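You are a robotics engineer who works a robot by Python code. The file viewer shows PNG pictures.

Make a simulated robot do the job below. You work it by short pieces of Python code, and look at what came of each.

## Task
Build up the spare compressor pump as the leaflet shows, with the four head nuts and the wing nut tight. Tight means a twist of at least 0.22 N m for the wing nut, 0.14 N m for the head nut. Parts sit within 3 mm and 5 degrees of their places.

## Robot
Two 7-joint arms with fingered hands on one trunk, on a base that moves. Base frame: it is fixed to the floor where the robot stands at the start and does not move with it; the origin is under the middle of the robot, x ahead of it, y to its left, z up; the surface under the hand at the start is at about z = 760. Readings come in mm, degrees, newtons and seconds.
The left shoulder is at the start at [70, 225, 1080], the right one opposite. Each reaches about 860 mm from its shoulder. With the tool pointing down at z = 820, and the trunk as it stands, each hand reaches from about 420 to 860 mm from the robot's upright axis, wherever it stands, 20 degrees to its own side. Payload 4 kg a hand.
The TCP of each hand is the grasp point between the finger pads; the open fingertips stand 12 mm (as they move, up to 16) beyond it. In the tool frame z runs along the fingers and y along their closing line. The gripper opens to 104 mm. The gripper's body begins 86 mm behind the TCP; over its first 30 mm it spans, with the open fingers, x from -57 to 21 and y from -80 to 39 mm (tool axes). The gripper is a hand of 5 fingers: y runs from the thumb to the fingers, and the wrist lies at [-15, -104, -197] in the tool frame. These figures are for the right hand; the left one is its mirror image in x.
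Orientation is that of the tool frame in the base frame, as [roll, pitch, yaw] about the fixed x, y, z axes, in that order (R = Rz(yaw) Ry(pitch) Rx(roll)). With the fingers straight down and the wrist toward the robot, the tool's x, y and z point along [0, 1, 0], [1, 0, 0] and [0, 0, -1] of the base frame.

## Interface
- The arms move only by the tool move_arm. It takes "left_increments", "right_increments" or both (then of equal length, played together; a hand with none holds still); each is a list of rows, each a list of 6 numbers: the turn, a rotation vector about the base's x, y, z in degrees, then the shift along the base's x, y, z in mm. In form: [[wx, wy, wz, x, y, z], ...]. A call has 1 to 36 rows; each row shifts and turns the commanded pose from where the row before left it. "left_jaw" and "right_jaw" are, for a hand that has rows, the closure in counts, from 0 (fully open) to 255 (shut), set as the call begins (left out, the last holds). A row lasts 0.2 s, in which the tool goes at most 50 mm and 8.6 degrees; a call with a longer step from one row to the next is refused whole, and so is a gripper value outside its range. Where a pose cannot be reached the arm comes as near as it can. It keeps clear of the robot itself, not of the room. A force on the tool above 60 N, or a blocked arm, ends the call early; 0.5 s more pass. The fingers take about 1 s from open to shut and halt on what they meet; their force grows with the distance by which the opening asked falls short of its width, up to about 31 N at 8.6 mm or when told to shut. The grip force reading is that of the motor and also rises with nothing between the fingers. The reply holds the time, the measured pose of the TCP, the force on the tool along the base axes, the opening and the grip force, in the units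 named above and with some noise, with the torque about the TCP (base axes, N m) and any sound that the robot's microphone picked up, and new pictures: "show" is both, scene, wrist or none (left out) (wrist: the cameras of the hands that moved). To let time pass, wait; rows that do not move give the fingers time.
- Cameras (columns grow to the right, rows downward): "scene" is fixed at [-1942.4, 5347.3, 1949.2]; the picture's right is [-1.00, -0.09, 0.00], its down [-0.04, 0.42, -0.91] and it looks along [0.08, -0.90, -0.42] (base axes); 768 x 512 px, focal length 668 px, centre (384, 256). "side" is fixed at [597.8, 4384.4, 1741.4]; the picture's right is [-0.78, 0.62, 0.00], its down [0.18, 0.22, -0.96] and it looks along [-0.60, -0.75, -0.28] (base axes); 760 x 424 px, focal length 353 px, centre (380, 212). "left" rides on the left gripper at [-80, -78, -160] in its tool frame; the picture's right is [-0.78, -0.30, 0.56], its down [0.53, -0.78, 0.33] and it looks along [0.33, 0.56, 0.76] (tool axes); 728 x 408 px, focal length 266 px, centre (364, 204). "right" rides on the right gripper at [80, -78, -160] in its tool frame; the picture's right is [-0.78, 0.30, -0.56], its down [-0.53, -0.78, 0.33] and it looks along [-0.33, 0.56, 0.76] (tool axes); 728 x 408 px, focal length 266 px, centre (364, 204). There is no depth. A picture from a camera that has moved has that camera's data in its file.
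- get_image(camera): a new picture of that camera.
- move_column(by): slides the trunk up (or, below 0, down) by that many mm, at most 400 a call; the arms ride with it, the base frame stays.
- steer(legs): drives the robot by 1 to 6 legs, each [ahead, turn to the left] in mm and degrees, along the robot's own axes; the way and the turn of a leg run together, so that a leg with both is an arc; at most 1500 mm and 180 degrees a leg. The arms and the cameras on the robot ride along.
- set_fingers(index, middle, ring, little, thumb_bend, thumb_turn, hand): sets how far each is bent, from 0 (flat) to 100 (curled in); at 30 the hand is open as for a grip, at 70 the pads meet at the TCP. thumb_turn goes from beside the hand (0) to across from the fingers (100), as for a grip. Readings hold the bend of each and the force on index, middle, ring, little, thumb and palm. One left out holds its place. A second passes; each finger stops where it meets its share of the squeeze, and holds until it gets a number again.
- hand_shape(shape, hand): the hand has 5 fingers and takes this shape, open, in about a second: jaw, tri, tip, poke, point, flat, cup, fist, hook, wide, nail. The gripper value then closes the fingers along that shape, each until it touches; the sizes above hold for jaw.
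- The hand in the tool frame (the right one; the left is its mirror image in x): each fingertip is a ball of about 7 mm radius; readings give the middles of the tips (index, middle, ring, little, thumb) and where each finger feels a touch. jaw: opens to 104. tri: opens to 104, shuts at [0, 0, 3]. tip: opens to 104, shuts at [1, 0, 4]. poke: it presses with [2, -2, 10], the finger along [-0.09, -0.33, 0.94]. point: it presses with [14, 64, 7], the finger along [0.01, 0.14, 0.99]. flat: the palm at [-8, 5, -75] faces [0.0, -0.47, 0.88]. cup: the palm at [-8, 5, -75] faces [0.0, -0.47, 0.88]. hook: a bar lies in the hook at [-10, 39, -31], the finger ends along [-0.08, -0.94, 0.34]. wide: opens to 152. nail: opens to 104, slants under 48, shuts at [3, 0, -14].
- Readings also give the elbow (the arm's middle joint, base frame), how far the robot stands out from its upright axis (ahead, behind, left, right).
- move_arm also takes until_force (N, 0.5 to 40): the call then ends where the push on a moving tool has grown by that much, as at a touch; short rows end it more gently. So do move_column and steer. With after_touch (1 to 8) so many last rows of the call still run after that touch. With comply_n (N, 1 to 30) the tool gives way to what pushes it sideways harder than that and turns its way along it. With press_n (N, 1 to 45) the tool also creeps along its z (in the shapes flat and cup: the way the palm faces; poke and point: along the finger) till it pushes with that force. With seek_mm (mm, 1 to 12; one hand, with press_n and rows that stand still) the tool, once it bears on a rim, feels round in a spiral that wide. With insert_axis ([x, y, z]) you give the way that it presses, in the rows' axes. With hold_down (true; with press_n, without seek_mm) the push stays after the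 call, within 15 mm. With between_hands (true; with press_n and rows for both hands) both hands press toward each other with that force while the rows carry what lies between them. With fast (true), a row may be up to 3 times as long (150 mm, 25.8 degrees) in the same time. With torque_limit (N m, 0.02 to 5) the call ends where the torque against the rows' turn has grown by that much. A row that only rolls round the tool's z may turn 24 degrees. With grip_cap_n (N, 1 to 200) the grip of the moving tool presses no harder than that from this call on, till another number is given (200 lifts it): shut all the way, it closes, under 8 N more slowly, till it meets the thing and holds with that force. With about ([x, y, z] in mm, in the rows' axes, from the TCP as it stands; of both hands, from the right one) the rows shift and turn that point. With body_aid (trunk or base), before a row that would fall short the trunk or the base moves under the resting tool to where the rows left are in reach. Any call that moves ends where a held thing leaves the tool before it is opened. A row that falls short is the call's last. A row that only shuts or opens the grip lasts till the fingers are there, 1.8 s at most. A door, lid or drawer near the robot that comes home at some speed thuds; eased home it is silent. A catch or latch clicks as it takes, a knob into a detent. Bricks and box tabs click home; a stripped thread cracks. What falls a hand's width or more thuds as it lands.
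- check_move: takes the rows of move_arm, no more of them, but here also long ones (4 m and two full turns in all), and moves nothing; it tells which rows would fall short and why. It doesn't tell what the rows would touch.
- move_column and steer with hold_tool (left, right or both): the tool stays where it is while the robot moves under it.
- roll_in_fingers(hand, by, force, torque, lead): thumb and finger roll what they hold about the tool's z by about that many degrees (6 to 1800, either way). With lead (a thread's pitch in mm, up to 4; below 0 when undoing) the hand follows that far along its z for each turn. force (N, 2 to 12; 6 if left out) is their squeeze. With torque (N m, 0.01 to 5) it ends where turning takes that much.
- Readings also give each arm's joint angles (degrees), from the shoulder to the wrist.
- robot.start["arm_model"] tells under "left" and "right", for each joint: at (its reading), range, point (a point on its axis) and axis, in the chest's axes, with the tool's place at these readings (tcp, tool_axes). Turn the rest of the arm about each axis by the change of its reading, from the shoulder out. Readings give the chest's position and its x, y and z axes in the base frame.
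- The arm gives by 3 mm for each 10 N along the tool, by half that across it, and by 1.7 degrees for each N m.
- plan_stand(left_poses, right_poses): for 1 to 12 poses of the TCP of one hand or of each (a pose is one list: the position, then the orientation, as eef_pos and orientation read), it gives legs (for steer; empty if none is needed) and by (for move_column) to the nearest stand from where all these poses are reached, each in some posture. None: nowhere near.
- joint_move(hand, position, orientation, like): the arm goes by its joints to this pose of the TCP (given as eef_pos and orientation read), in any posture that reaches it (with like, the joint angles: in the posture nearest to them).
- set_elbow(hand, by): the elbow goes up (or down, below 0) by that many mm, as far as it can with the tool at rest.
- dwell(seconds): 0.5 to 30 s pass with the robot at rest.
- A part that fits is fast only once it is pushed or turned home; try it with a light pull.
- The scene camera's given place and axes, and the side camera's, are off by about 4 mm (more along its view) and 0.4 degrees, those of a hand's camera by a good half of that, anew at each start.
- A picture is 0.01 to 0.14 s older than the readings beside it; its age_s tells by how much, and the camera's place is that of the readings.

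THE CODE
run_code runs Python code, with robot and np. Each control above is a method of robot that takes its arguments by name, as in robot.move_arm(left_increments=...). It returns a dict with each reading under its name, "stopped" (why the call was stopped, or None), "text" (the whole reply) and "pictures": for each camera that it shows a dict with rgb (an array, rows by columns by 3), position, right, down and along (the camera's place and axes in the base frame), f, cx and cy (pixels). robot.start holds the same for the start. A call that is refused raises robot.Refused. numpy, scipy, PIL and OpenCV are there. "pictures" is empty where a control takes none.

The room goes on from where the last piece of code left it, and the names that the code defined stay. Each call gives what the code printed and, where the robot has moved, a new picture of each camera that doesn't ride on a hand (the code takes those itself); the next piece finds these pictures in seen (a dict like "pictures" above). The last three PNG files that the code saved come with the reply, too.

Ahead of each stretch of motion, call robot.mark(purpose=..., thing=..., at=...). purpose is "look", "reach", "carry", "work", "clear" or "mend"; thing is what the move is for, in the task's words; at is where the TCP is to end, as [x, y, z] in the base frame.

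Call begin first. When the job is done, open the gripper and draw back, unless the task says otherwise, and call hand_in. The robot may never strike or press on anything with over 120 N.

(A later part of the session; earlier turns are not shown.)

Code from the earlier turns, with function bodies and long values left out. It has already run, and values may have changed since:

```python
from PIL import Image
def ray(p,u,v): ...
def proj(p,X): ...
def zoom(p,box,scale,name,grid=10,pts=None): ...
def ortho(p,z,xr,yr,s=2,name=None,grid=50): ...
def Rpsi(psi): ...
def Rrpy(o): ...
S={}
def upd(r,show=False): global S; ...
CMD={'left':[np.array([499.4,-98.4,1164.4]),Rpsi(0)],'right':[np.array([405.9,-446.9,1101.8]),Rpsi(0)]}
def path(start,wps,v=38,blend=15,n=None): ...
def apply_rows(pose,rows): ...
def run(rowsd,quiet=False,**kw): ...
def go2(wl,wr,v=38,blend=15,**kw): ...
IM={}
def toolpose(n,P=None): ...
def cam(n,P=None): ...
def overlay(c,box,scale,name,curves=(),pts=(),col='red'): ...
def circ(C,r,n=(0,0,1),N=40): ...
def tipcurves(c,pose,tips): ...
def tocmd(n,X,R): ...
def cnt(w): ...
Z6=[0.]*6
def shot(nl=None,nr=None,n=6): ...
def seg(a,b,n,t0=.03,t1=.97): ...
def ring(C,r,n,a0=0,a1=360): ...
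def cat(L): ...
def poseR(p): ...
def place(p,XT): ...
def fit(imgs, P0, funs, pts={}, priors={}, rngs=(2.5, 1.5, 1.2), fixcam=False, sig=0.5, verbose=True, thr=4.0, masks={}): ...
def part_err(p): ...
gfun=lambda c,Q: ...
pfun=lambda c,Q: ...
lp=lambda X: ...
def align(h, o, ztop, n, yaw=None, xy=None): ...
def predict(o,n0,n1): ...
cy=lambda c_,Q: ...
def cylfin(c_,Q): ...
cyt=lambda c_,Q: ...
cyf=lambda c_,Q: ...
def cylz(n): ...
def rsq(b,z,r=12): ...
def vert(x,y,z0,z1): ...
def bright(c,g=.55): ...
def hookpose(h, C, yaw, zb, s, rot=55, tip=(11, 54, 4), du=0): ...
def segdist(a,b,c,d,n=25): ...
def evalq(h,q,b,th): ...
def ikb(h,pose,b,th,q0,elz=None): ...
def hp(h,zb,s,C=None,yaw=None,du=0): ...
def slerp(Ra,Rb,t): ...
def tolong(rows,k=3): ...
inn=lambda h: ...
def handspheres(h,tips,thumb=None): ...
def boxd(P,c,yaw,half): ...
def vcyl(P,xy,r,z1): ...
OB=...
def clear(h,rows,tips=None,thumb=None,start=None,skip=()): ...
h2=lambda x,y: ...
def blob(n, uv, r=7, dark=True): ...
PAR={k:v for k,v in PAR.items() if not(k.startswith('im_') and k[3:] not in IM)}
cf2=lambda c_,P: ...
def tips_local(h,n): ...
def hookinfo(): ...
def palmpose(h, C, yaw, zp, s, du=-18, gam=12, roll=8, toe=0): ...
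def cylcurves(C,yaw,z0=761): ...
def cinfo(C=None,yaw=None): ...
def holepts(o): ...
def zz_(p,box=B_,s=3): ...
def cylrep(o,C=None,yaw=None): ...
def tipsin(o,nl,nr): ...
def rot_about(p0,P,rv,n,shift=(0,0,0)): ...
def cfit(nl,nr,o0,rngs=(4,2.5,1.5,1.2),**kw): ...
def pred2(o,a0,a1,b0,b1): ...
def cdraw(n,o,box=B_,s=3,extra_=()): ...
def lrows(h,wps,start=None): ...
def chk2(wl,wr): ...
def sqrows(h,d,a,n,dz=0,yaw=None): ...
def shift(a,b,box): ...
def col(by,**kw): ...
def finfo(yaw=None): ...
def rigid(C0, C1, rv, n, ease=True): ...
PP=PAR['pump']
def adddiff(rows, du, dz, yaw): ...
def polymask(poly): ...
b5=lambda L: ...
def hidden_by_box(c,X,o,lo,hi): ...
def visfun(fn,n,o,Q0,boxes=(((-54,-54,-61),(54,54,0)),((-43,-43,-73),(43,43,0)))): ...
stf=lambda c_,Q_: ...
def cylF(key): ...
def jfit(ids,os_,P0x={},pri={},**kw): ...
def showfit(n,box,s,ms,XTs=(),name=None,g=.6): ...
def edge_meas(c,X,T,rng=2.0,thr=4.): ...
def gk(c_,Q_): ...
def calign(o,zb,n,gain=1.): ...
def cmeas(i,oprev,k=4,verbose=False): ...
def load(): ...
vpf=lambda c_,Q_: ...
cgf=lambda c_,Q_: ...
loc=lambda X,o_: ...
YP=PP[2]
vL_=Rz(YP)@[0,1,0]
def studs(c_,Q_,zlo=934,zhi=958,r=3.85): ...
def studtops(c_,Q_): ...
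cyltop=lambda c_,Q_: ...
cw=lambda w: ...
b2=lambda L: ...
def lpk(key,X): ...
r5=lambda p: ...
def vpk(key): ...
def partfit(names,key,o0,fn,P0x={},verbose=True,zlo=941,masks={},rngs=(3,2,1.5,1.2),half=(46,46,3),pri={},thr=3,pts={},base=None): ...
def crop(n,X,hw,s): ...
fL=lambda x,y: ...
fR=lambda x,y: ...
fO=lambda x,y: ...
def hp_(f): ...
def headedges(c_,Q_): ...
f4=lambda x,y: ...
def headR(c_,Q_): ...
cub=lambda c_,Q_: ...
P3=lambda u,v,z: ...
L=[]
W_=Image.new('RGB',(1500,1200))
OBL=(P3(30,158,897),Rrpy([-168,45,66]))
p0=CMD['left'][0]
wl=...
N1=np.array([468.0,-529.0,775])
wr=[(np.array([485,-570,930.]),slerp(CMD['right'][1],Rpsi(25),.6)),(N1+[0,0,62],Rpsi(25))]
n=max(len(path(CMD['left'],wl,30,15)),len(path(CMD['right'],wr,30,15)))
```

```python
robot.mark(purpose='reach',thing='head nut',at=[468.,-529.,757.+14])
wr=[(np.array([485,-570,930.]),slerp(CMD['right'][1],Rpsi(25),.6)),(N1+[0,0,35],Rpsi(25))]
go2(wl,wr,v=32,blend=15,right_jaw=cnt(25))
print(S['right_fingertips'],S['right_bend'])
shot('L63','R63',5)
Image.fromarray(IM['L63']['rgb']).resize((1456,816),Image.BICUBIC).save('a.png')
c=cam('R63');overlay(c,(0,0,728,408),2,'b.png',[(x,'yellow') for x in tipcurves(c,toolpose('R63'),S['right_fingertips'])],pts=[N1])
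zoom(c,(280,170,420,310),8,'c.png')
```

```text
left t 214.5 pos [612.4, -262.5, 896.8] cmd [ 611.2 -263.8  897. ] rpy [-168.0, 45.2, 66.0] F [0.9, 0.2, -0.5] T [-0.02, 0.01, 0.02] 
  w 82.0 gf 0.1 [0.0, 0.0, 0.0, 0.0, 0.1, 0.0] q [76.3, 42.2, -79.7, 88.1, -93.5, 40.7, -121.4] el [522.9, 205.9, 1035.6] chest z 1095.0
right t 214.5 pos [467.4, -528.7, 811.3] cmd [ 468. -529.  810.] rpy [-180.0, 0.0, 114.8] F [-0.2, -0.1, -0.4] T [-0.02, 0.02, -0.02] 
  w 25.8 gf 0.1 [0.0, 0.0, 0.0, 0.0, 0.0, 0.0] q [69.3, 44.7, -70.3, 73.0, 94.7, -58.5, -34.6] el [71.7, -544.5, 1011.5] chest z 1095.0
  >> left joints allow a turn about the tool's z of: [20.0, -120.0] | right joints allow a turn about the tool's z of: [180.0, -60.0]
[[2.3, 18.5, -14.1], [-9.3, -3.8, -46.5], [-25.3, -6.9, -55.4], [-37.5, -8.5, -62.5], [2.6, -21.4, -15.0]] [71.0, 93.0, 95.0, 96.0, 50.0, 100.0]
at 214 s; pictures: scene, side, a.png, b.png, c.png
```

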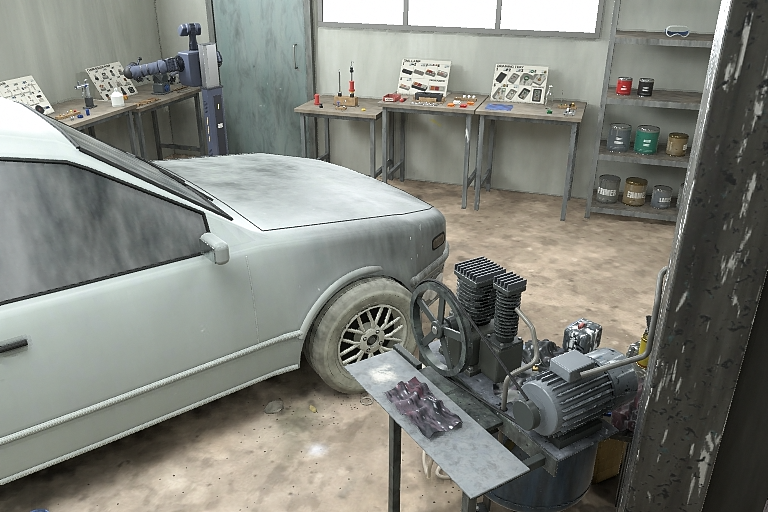

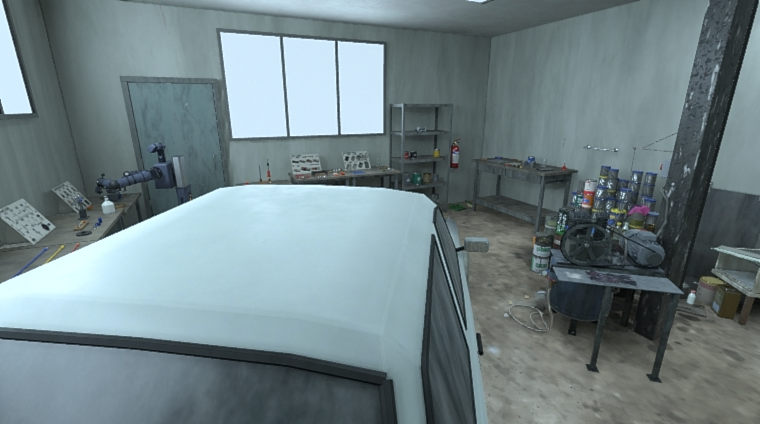

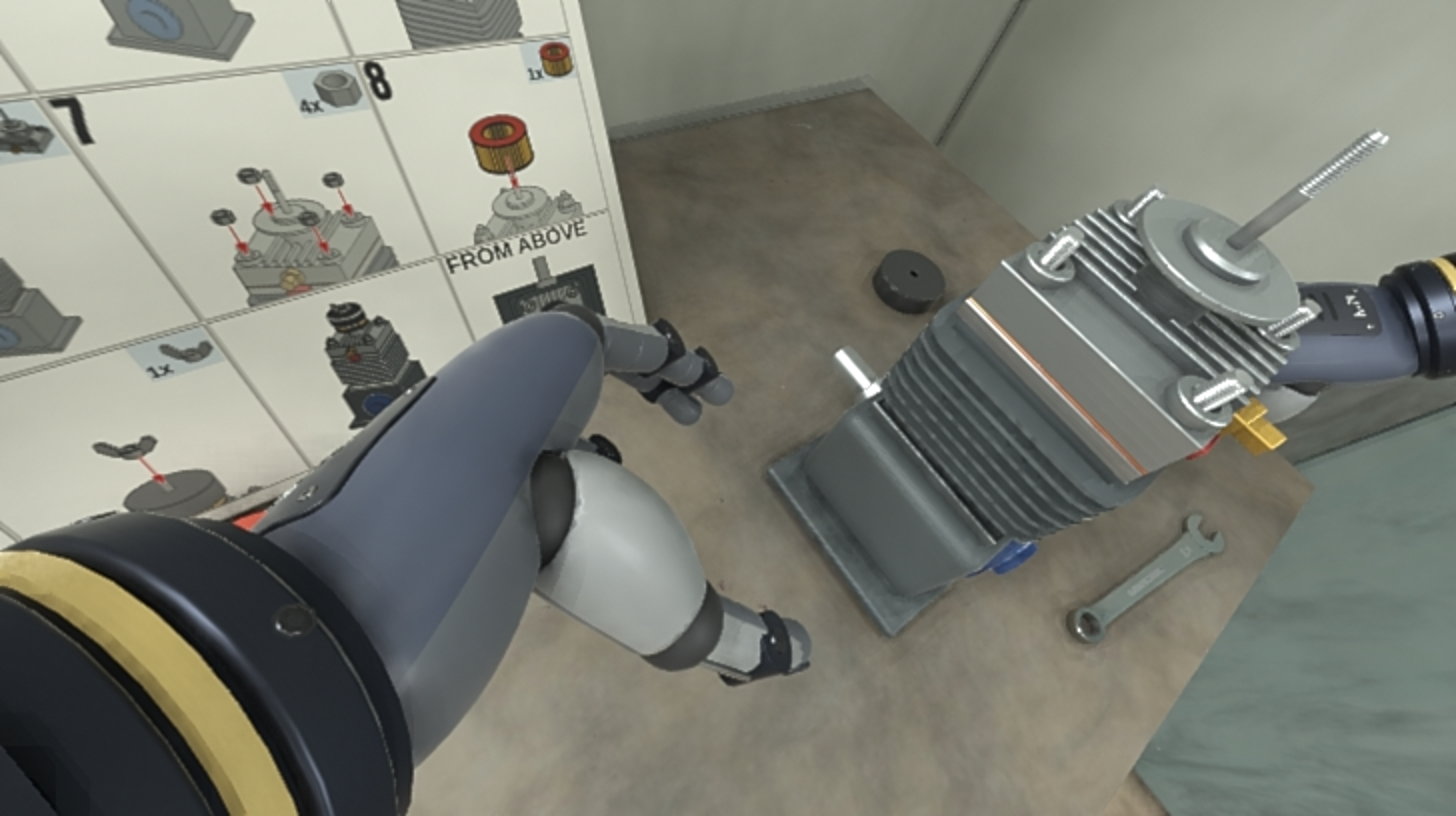

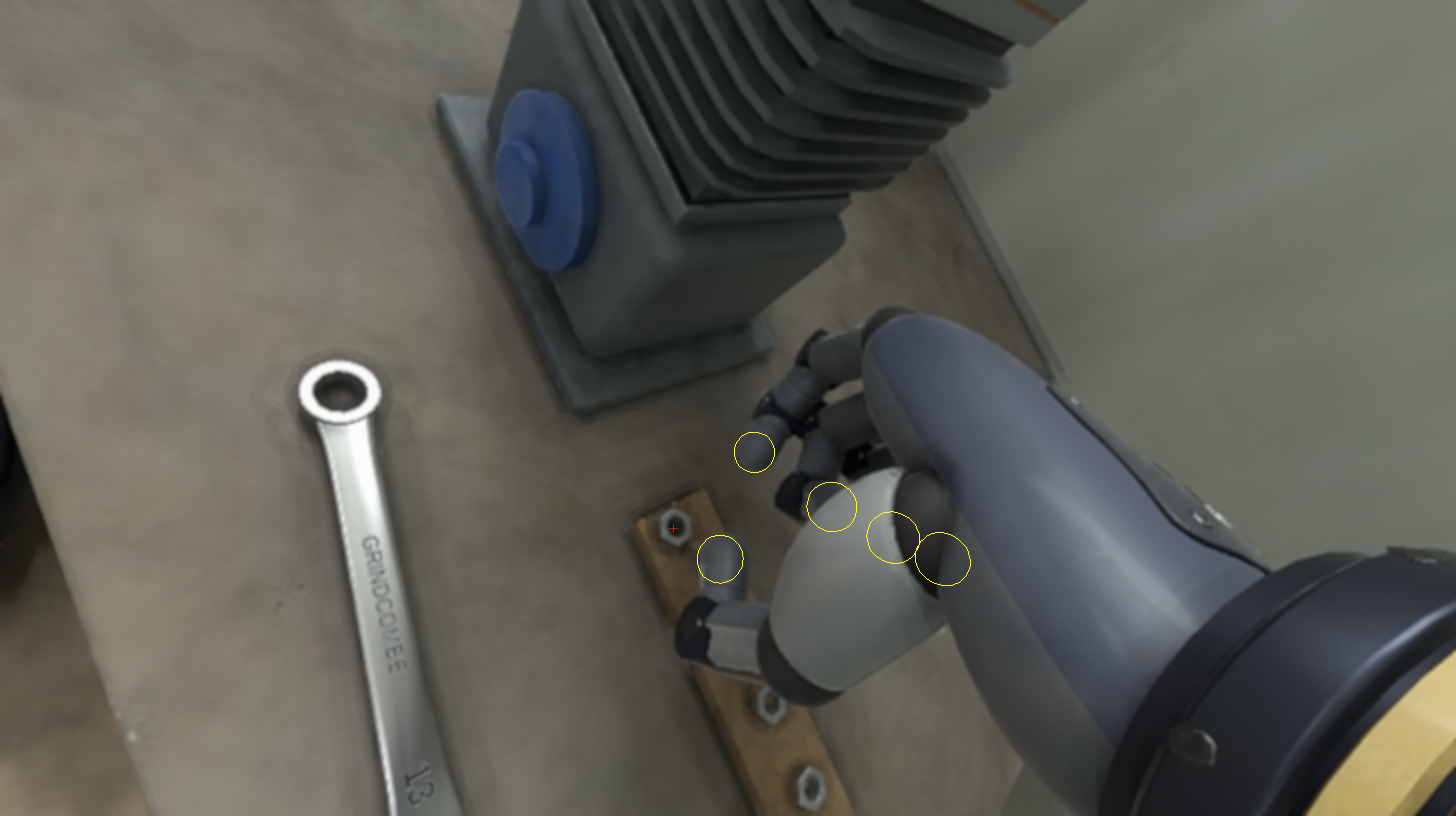

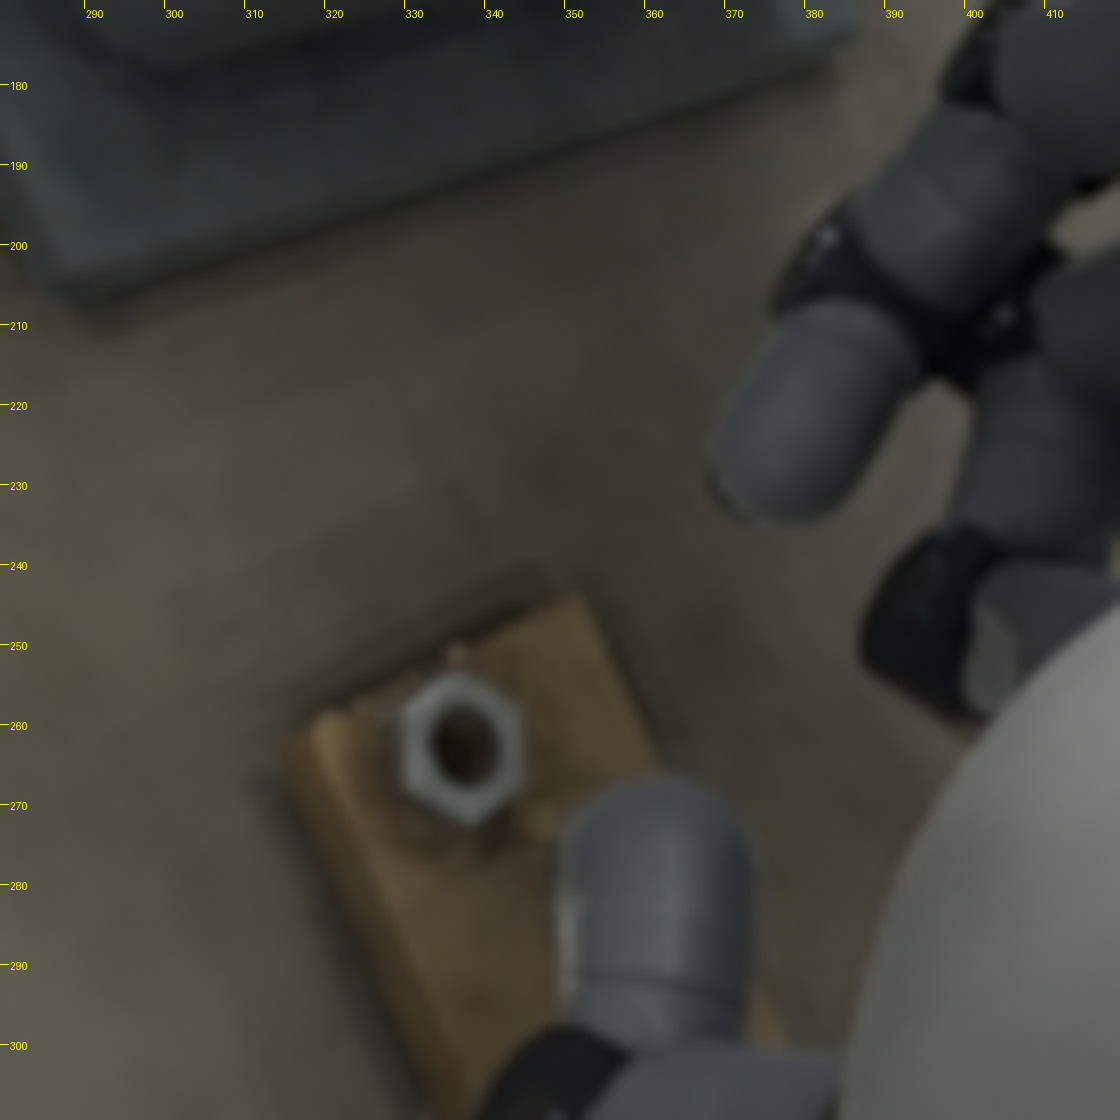

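```python
def hexedges(a,z,n=5):
    R_=a/np.cos(np.pi/6);cs=[(R_*np.cos(t),R_*np.sin(t),z) for t in np.radians(np.arange(30,391,60))]   # flats face yaw 0, 60, ...
    return cat([seg(u,v,n,.2,.8) for u,v in zip(cs,cs[1:])])
def nutf(key): return lambda c_,Q_:place(np.r_[Q_[key][:2],Q_['nz'][0],0,0,Q_[key][2]],cat([hexedges(Q_['ns'][0],0),ring([0,0,0],Q_['ns'][1],14)]))
NU={'n1':[468.2,-529.0,25],'n2':[464.2,-564.5,22],'n3':[456,-607.5,16],'n4':[448,-642.5,23]}
use={'R63':['n1','n3','n4'],'L49':['n1','n2','n3','n4'],'R41':['n1','n2'],'L46':['n1','n2','n3','n4'],'L6':['n1','n2','n3','n4']}
Q,ms=fit(list(use),dict(NU,nz=[775.],ns=[6.9,3.9]),{n:[nutf(k) for k in ks] for n,ks in use.items()},rngs=(2.5,2,1.5,1.2),thr=3)
NU={k:Q[k].copy() for k in NU};PAR.update(nz=Q['nz'].copy(),ns=Q['ns'].copy())
showfit('R63',(300,230,440,408),7,ms,[nutf(k)(0,Q) for k in NU],g=.7)
# strip corners: near-left and far-left
A=[('R63',(280+312/8,170+718/8)),('L49',(560+148/7,140+935/7))];B=[('R63',(280+581/8,170+595/8))]
def tri2(obs):
    M=np.zeros((3,3));v=np.zeros(3)
    for n,uv in obs:
        c=cam(n);d=ray(c,*uv);d=d/np.linalg.norm(d);P_=np.eye(3)-np.outer(d,d);M+=P_;v+=P_@c['position']
    return np.linalg.solve(M,v)
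print(tri2(A))
zoom(bright(cam('R41'),.7),(470,30,560,120),10,'a.png')
print(toolpose('R63')[0],CMD['right'][0])
```

```text
n1 [468.27, -528.36, 23.6] +- [0.56, 0.56, 1.44]
n2 [464.52, -563.83, 20.74] +- [0.57, 0.62, 1.6]
n3 [456.18, -606.41, 17.88] +- [0.59, 0.73, 1.68]
n4 [447.88, -641.02, 20.74] +- [0.61, 0.83, 1.52]
nz [777.73] +- [1.29]
ns [6.68, 3.98] +- [0.03, 0.04]
im_R63 [0.22, 0.03, -0.02, -0.01, 0.01, -0.04] +- [0.71, 0.54, 0.6, 0.11, 0.12, 0.1]
im_L49 [0.29, -0.76, 0.09, -0.01, -0.01, -0.06] +- [0.62, 0.59, 0.56, 0.1, 0.11, 0.09]
im_R41 [0.13, 0.29, -0.21, 0.05, -0.03, 0.04] +- [0.79, 0.68, 0.67, 0.12, 0.12, 0.12]
im_L46 [-1.84, 0.48, -0.07, 0.02, 0.04, 0.59] +- [0.78, 0.62, 0.59, 0.1, 0.13, 0.15]
im_L6 [0.26, -0.14, 0.21, -0.02, -0.0, -0.08] +- [0.64, 0.6, 0.6, 0.1, 0.11, 0.1]
med res px 0.14
[ 459.1 -516.9  773.4]
[ 467.8 -527.7  811.9] [ 468. -529.  810.]
at 214 s; pictures: R63.png, a.png
```

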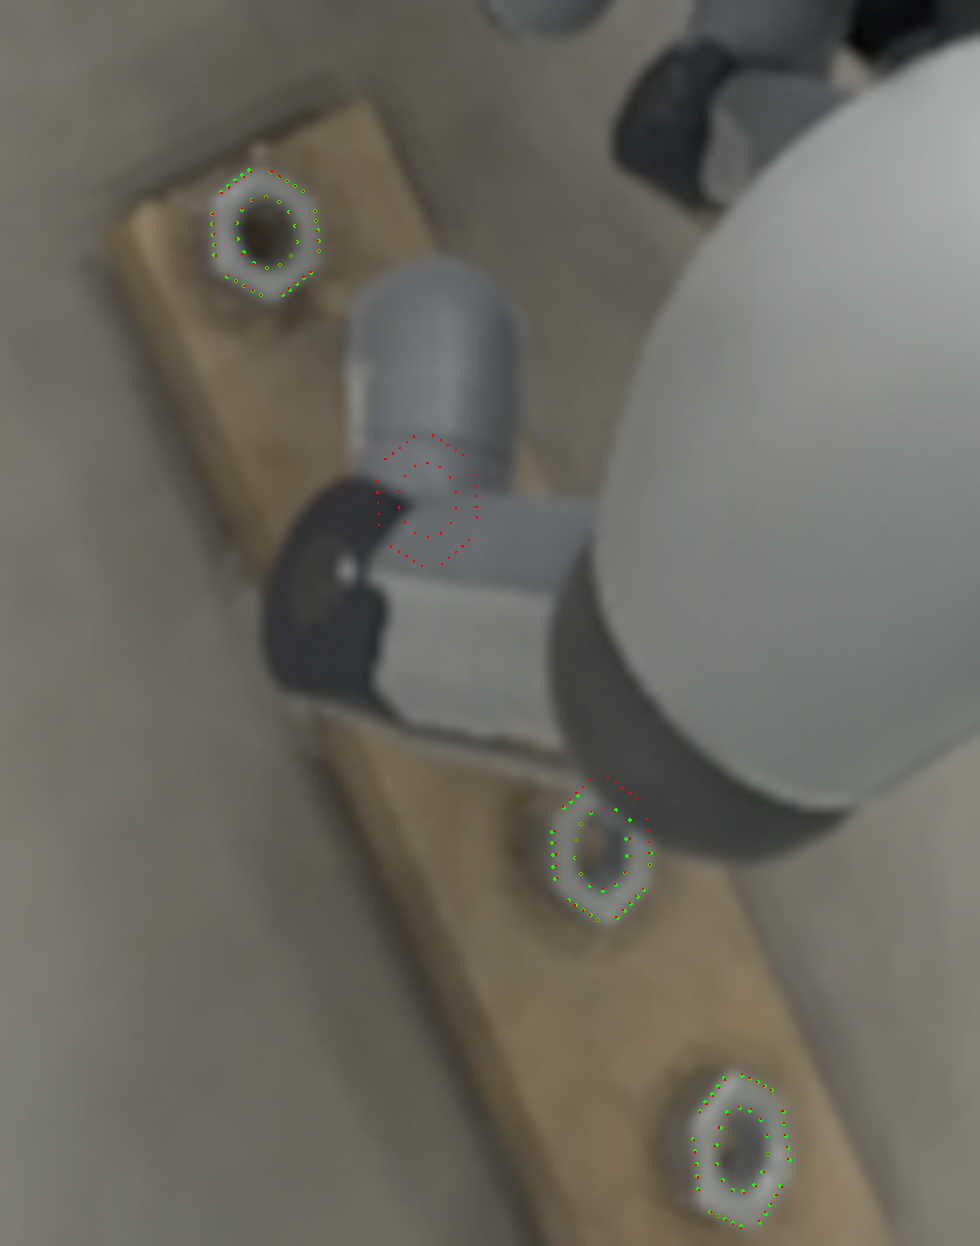

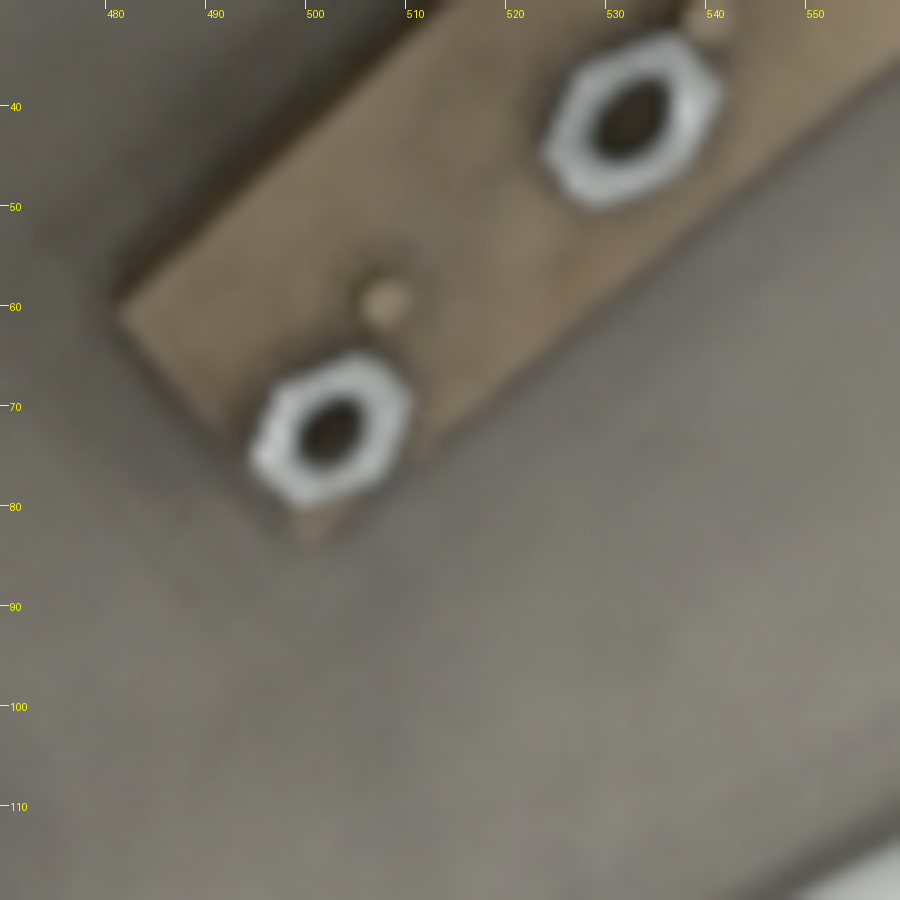

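```python
def nutpose(n_,z,psi=None,pin=(2.6,0)):
    R_=Rpsi(n_[2] if psi is None else psi);return np.array([n_[0],n_[1],z])-R_@[pin[0],pin[1],0],R_
tg=tocmd('R63',*nutpose(NU['n1'],773.5));print(tg[0])
run({'right':path(CMD['right'],[tg],14)+[Z6]},right_jaw=cnt(19))
print(S['right_fingertips'])
shot(None,'R64',5)
c=cam('R64');p_,R_=toolpose('R64')
Q,ms=fit(['R64'],{'n1':NU['n1']},{'R64':[nutf('n1')]},rngs=(2.5,2,1.5,1.2),thr=3,fixcam=True);print('nut in tool',(np.r_[Q['n1'][:2],PAR['nz']]-p_)@R_)
overlay(bright(c,.7),(320,200,420,310),10,'a.png',[(x,'yellow') for x in tipcurves(c,toolpose('R64'),S['right_fingertips'])],pts=nutf('n1')(0,Q)[0])
```

```text
[ 469.5 -532.1  771.6]
right t 215.7 pos [468.8, -531.1, 774.5] cmd [ 469.5 -532.1  771.6] rpy [-179.9, -0.2, 113.7] F [-0.3, -0.3, -0.4] T [0.0, 0.02, 0.0] 
  w 19.3 gf 0.0 [0.1, 0.0, 0.0, 0.0, 0.0, 0.0] q [65.7, 43.2, -70.2, 70.0, 93.9, -55.2, -36.7] el [75.5, -537.6, 997.2] chest z 1095.0
  >> right joints allow a turn about the tool's z of: [180.0, -50.0]
[[3.5, 16.9, -14.2], [-9.3, -3.8, -46.5], [-25.3, -6.9, -55.4], [-36.3, -6.9, -61.1], [3.1, -17.2, -15.2]]
n1 [467.39, -528.16, 23.77] +- [0.09, 0.09, 2.8]
med res px 0.07
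nut in tool [ 3.4 -0.3 -3.7]
at 216 s; pictures: scene, side, a.png
```

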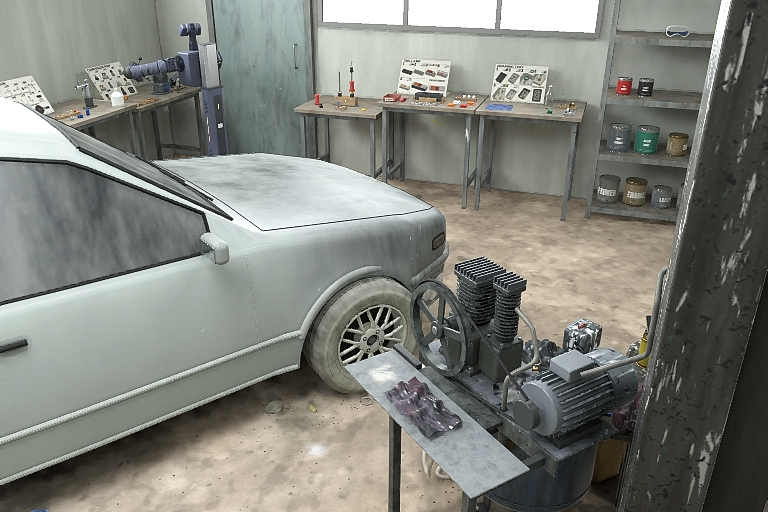

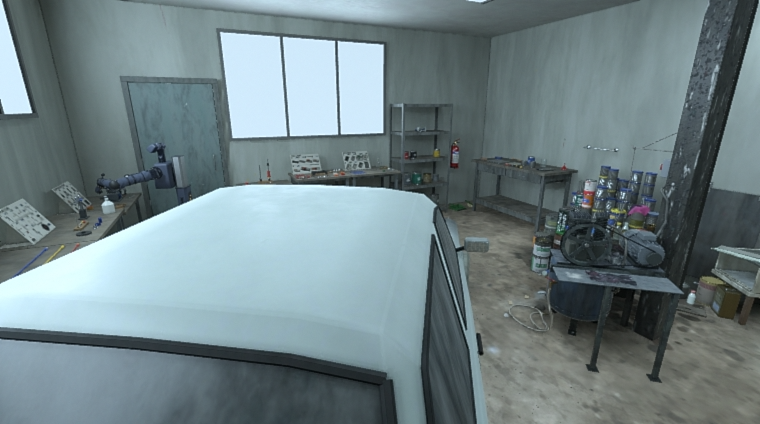

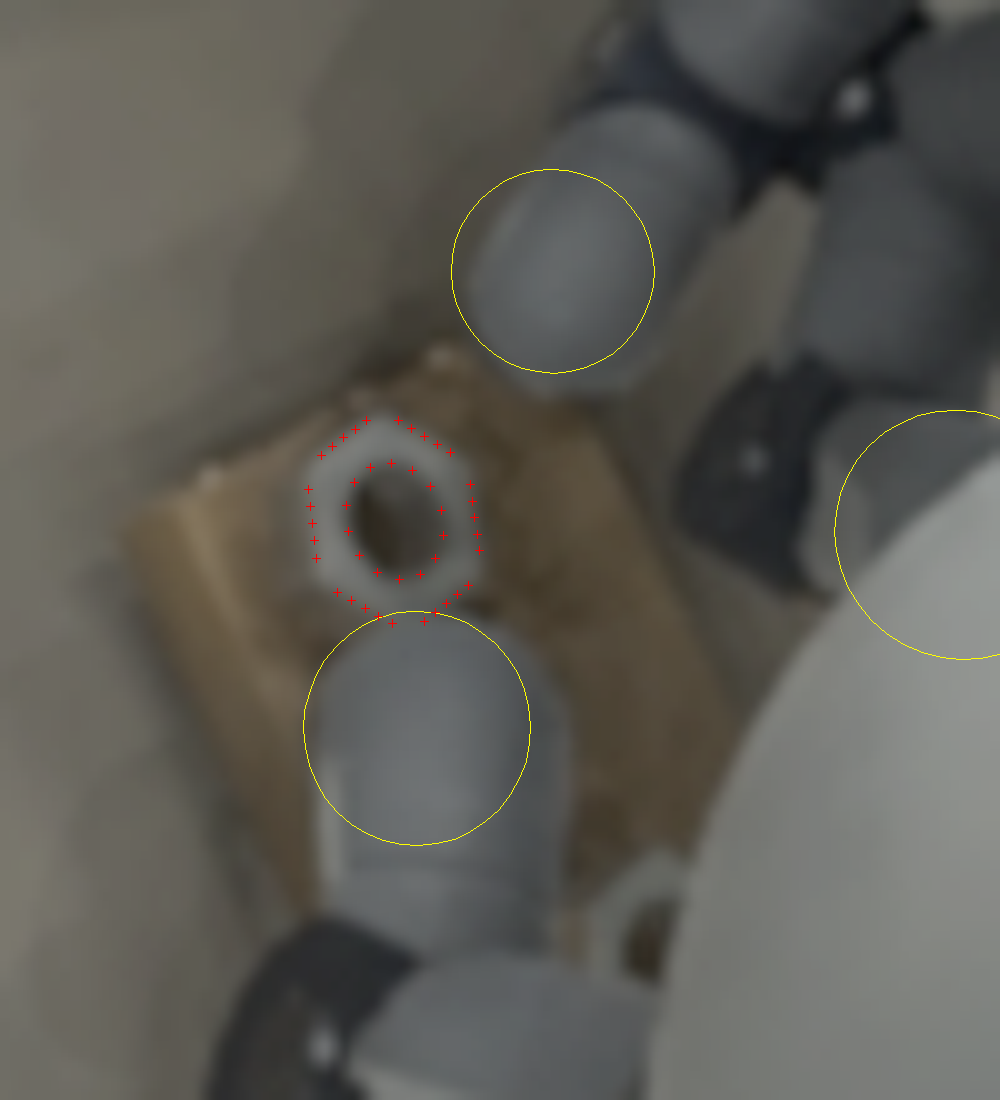

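```python
d=CMD['right'][1]@[0.7,-0.2,3]
run({'right':[[0,0,0,*map(float,d)]]+[Z6]*4},press_n=3)
print(S['right_fingertips'])
run({'right':[Z6]*2},press_n=3,right_jaw=255,grip_cap_n=5)
print(S['right_fingertips'])
shot(None,'R65',4)
def nutview(n,name='a.png',Q_=None,key=None):
    c=cam(n);overlay(bright(c,.7),(320,200,420,310),10,name,[(x,'yellow') for x in tipcurves(c,toolpose(n),[S['right_fingertips'][0],S['right_fingertips'][4]])],pts=nutf(key)(0,Q_)[0] if key else ())
p_,R_=toolpose('R65')
Q,ms=fit(['R65'],{'n1':NU['n1']},{'R65':[nutf('n1')]},rngs=(2.5,2,1.5,1.2),thr=3,fixcam=True);print('nut in tool',(np.r_[Q['n1'][:2],PAR['nz']]-p_)@R_)
nutview('R65','a.png',Q,'n1')
```

```text
right t 217.1 pos [469.6, -530.8, 764.7] cmd [ 469.6 -530.8  764.7] rpy [-180.0, -0.2, 113.8] F [-0.3, 0.0, 0.6] T [0.01, -0.02, 0.01] 
  w 19.3 gf 0.1 [0.0, 0.1, 0.1, 0.1, 0.0, 0.0] q [64.8, 42.8, -70.1, 69.4, 93.8, -54.4, -37.3] el [74.6, -537.3, 992.0] chest z 1095.0
  >> left_mean force: [0.32, -0.15, -0.27] | right_mean force: [0.13, 0.07, -0.06] | right joints allow a turn about the tool's z of: [180.0, -50.0]
[[3.5, 16.9, -14.2], [-9.3, -3.8, -46.5], [-25.3, -6.9, -55.4], [-36.3, -6.9, -61.1], [3.1, -17.2, -15.2]]
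right t 218.8 pos [469.8, -531.1, 765.2] cmd [ 469.8 -531.1  765.2] rpy [179.9, 0.0, 113.8] F [0.4, 0.1, 2.6] T [0.03, -0.02, 0.01] 
  w 8.8 gf 5.0 [4.7, 0.1, 0.0, 0.1, 5.3, 0.1] q [64.8, 42.8, -70.1, 69.3, 93.8, -54.4, -37.3] el [74.6, -537.3, 992.0] chest z 1095.0
  >> left_mean force: [-0.16, 0.07, 0.18] | right_mean force: [-0.2, -0.35, 2.95] | right_touch: [[1.4, 5.4, -9.4], -, -, -, [0.9, -7.7, -8.7]] | right joints allow a turn about the tool's z of: [170.0, -50.0]
[[3.8, 11.3, -13.8], [-9.3, -3.1, -54.8], [-25.9, -6.9, -63.2], [-36.1, -6.9, -68.3], [2.6, -12.6, -16.0]]
n1 [468.51, -528.98, -3.96] +- [0.27, 0.22, 7.75]
med res px 0.13
nut in tool [  2.2  -0.2 -12.5]
at 219 s; pictures: scene, side, a.png
```

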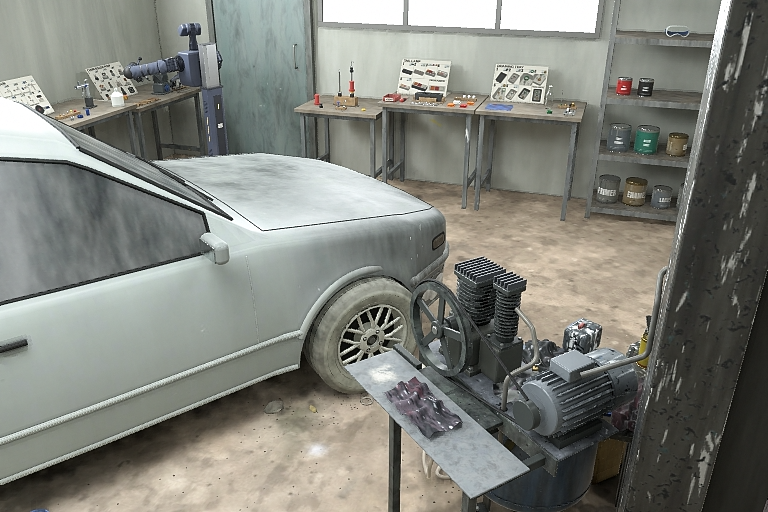

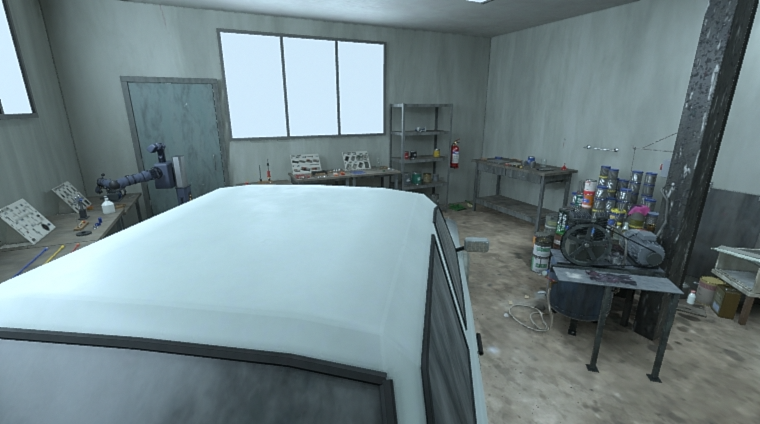

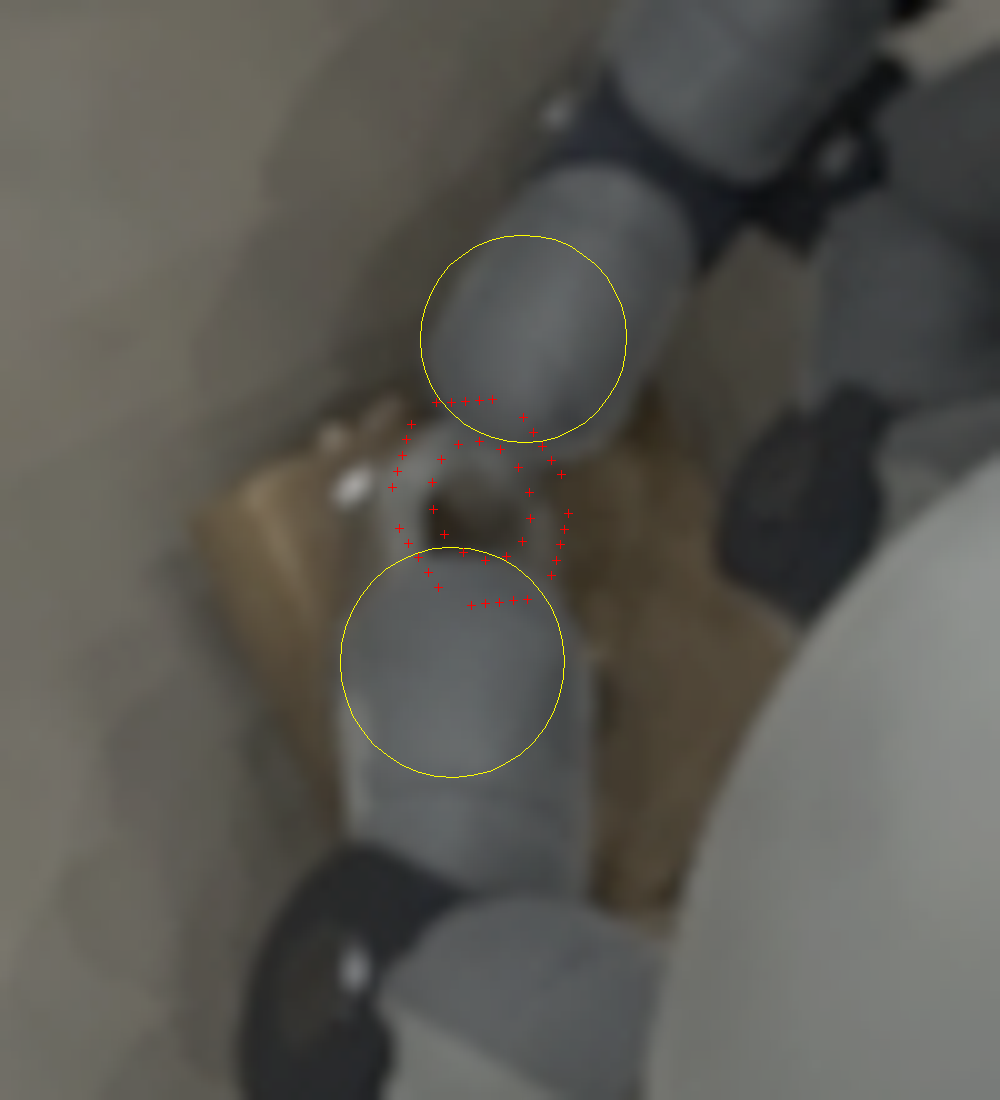

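```python
STOP=978.3
SP={'FR':P3(33,-33,STOP),'NL':P3(-33,33,STOP),'NR':P3(-33,-33,STOP),'FL':P3(33,33,STOP)}
robot.mark(purpose='carry',thing='head nut',at=[float(x) for x in SP['FR']+[0,0,-6]])
run({'right':[[0,0,0,0,0,8.]]*3});print(S['right_fingertips'])
assert S['right_grip_width']>6 and min(S['right_finger forces'][0],S['right_finger forces'][4])>2
R_=Rpsi(28);hov=(SP['FR']-R_@[2,-1.1,0]+[0,0,6+2],R_)
p0=CMD['right'][0]
wps=[(p0+[0,0,60],None),(np.r_[p0[:2]*.55+hov[0][:2]*.45+[0,-15],1000],R_),(hov[0]+[0,0,12],R_),hov]
rows=path(CMD['right'],wps,32,20);clear('right',rows)
run({'right':rows+[Z6]});print(S['right_fingertips'])
shot('L66','R66',5)
c=cam('L66');overlay(bright(c,.8),(520,30,660,170),8,'a.png',[(x,'yellow') for x in tipcurves(c,toolpose('R66'),[S['right_fingertips'][0],S['right_fingertips'][4]])]+[circ(SP['FR'],4,np.array([0,0,1.]))])
c=cam('R66');overlay(bright(c,.8),(280,150,440,320),7,'b.png',[(x,'yellow') for x in tipcurves(c,toolpose('R66'),[S['right_fingertips'][0],S['right_fingertips'][4]])]+[circ(SP['FR'],4,np.array([0,0,1.]))])
Image.fromarray(IM['R66']['rgb']).resize((1456,816),Image.BICUBIC).save('c.png')
```

```text
right t 219.8 pos [468.5, -531.5, 788.1] cmd [ 469.8 -531.1  789.2] rpy [180.0, 0.0, 113.8] F [-0.2, -0.6, -0.1] T [0.0, 0.01, 0.01] 
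  w 8.3 gf 4.9 [4.2, 0.0, 0.0, 0.0, 3.9, 0.0] q [66.5, 43.6, -69.5, 71.0, 93.5, -56.5, -35.5] el [72.9, -541.0, 1002.9] chest z 1095.0
  >> right_touch: [[-0.8, 4.6, -7.7], -, -, -, [-1.5, -8.1, -7.7]] | right joints allow a turn about the tool's z of: [180.0, -50.0]
[[2.8, 11.5, -14.0], [-9.1, -3.8, -57.3], [-24.9, -5.9, -64.9], [-36.6, -6.5, -67.8], [2.9, -13.8, -14.9]]
right {'studs': (15, 11, [3, -14, -15]), 'crank': (32, 0, [3, 45, -54]), 'table': (37, 0, [3, -14, -15]), 'cyl': (37, 4, [3, 45, -54]), 'head': (13, 11, [3, -14, -15])}
right t 222.7 pos [569.6, -452.6, 983.2] cmd [ 571.1 -451.4  986.3] rpy [-179.6, 0.0, 117.8] F [-0.1, -0.2, 0.2] T [0.02, 0.0, -0.01] 
  w 8.3 gf 5.2 [3.9, 0.0, 0.0, 0.1, 3.9, 0.0] q [88.8, 23.6, -68.0, 55.4, 93.5, -74.3, -28.0] el [190.3, -491.0, 1094.4] chest z 1095.4
  >> right_touch: [[-1.5, 5.1, -7.5], -, -, -, [-1.1, -8.1, -7.9]] | right joints allow a turn about the tool's z of: [140.0, -30.0]
[[2.8, 11.5, -14.0], [-9.1, -3.8, -57.3], [-24.9, -5.9, -64.9], [-36.6, -6.5, -67.8], [2.9, -13.8, -14.9]]
at 223 s; pictures: scene, side, a.png, b.png, c.png
```

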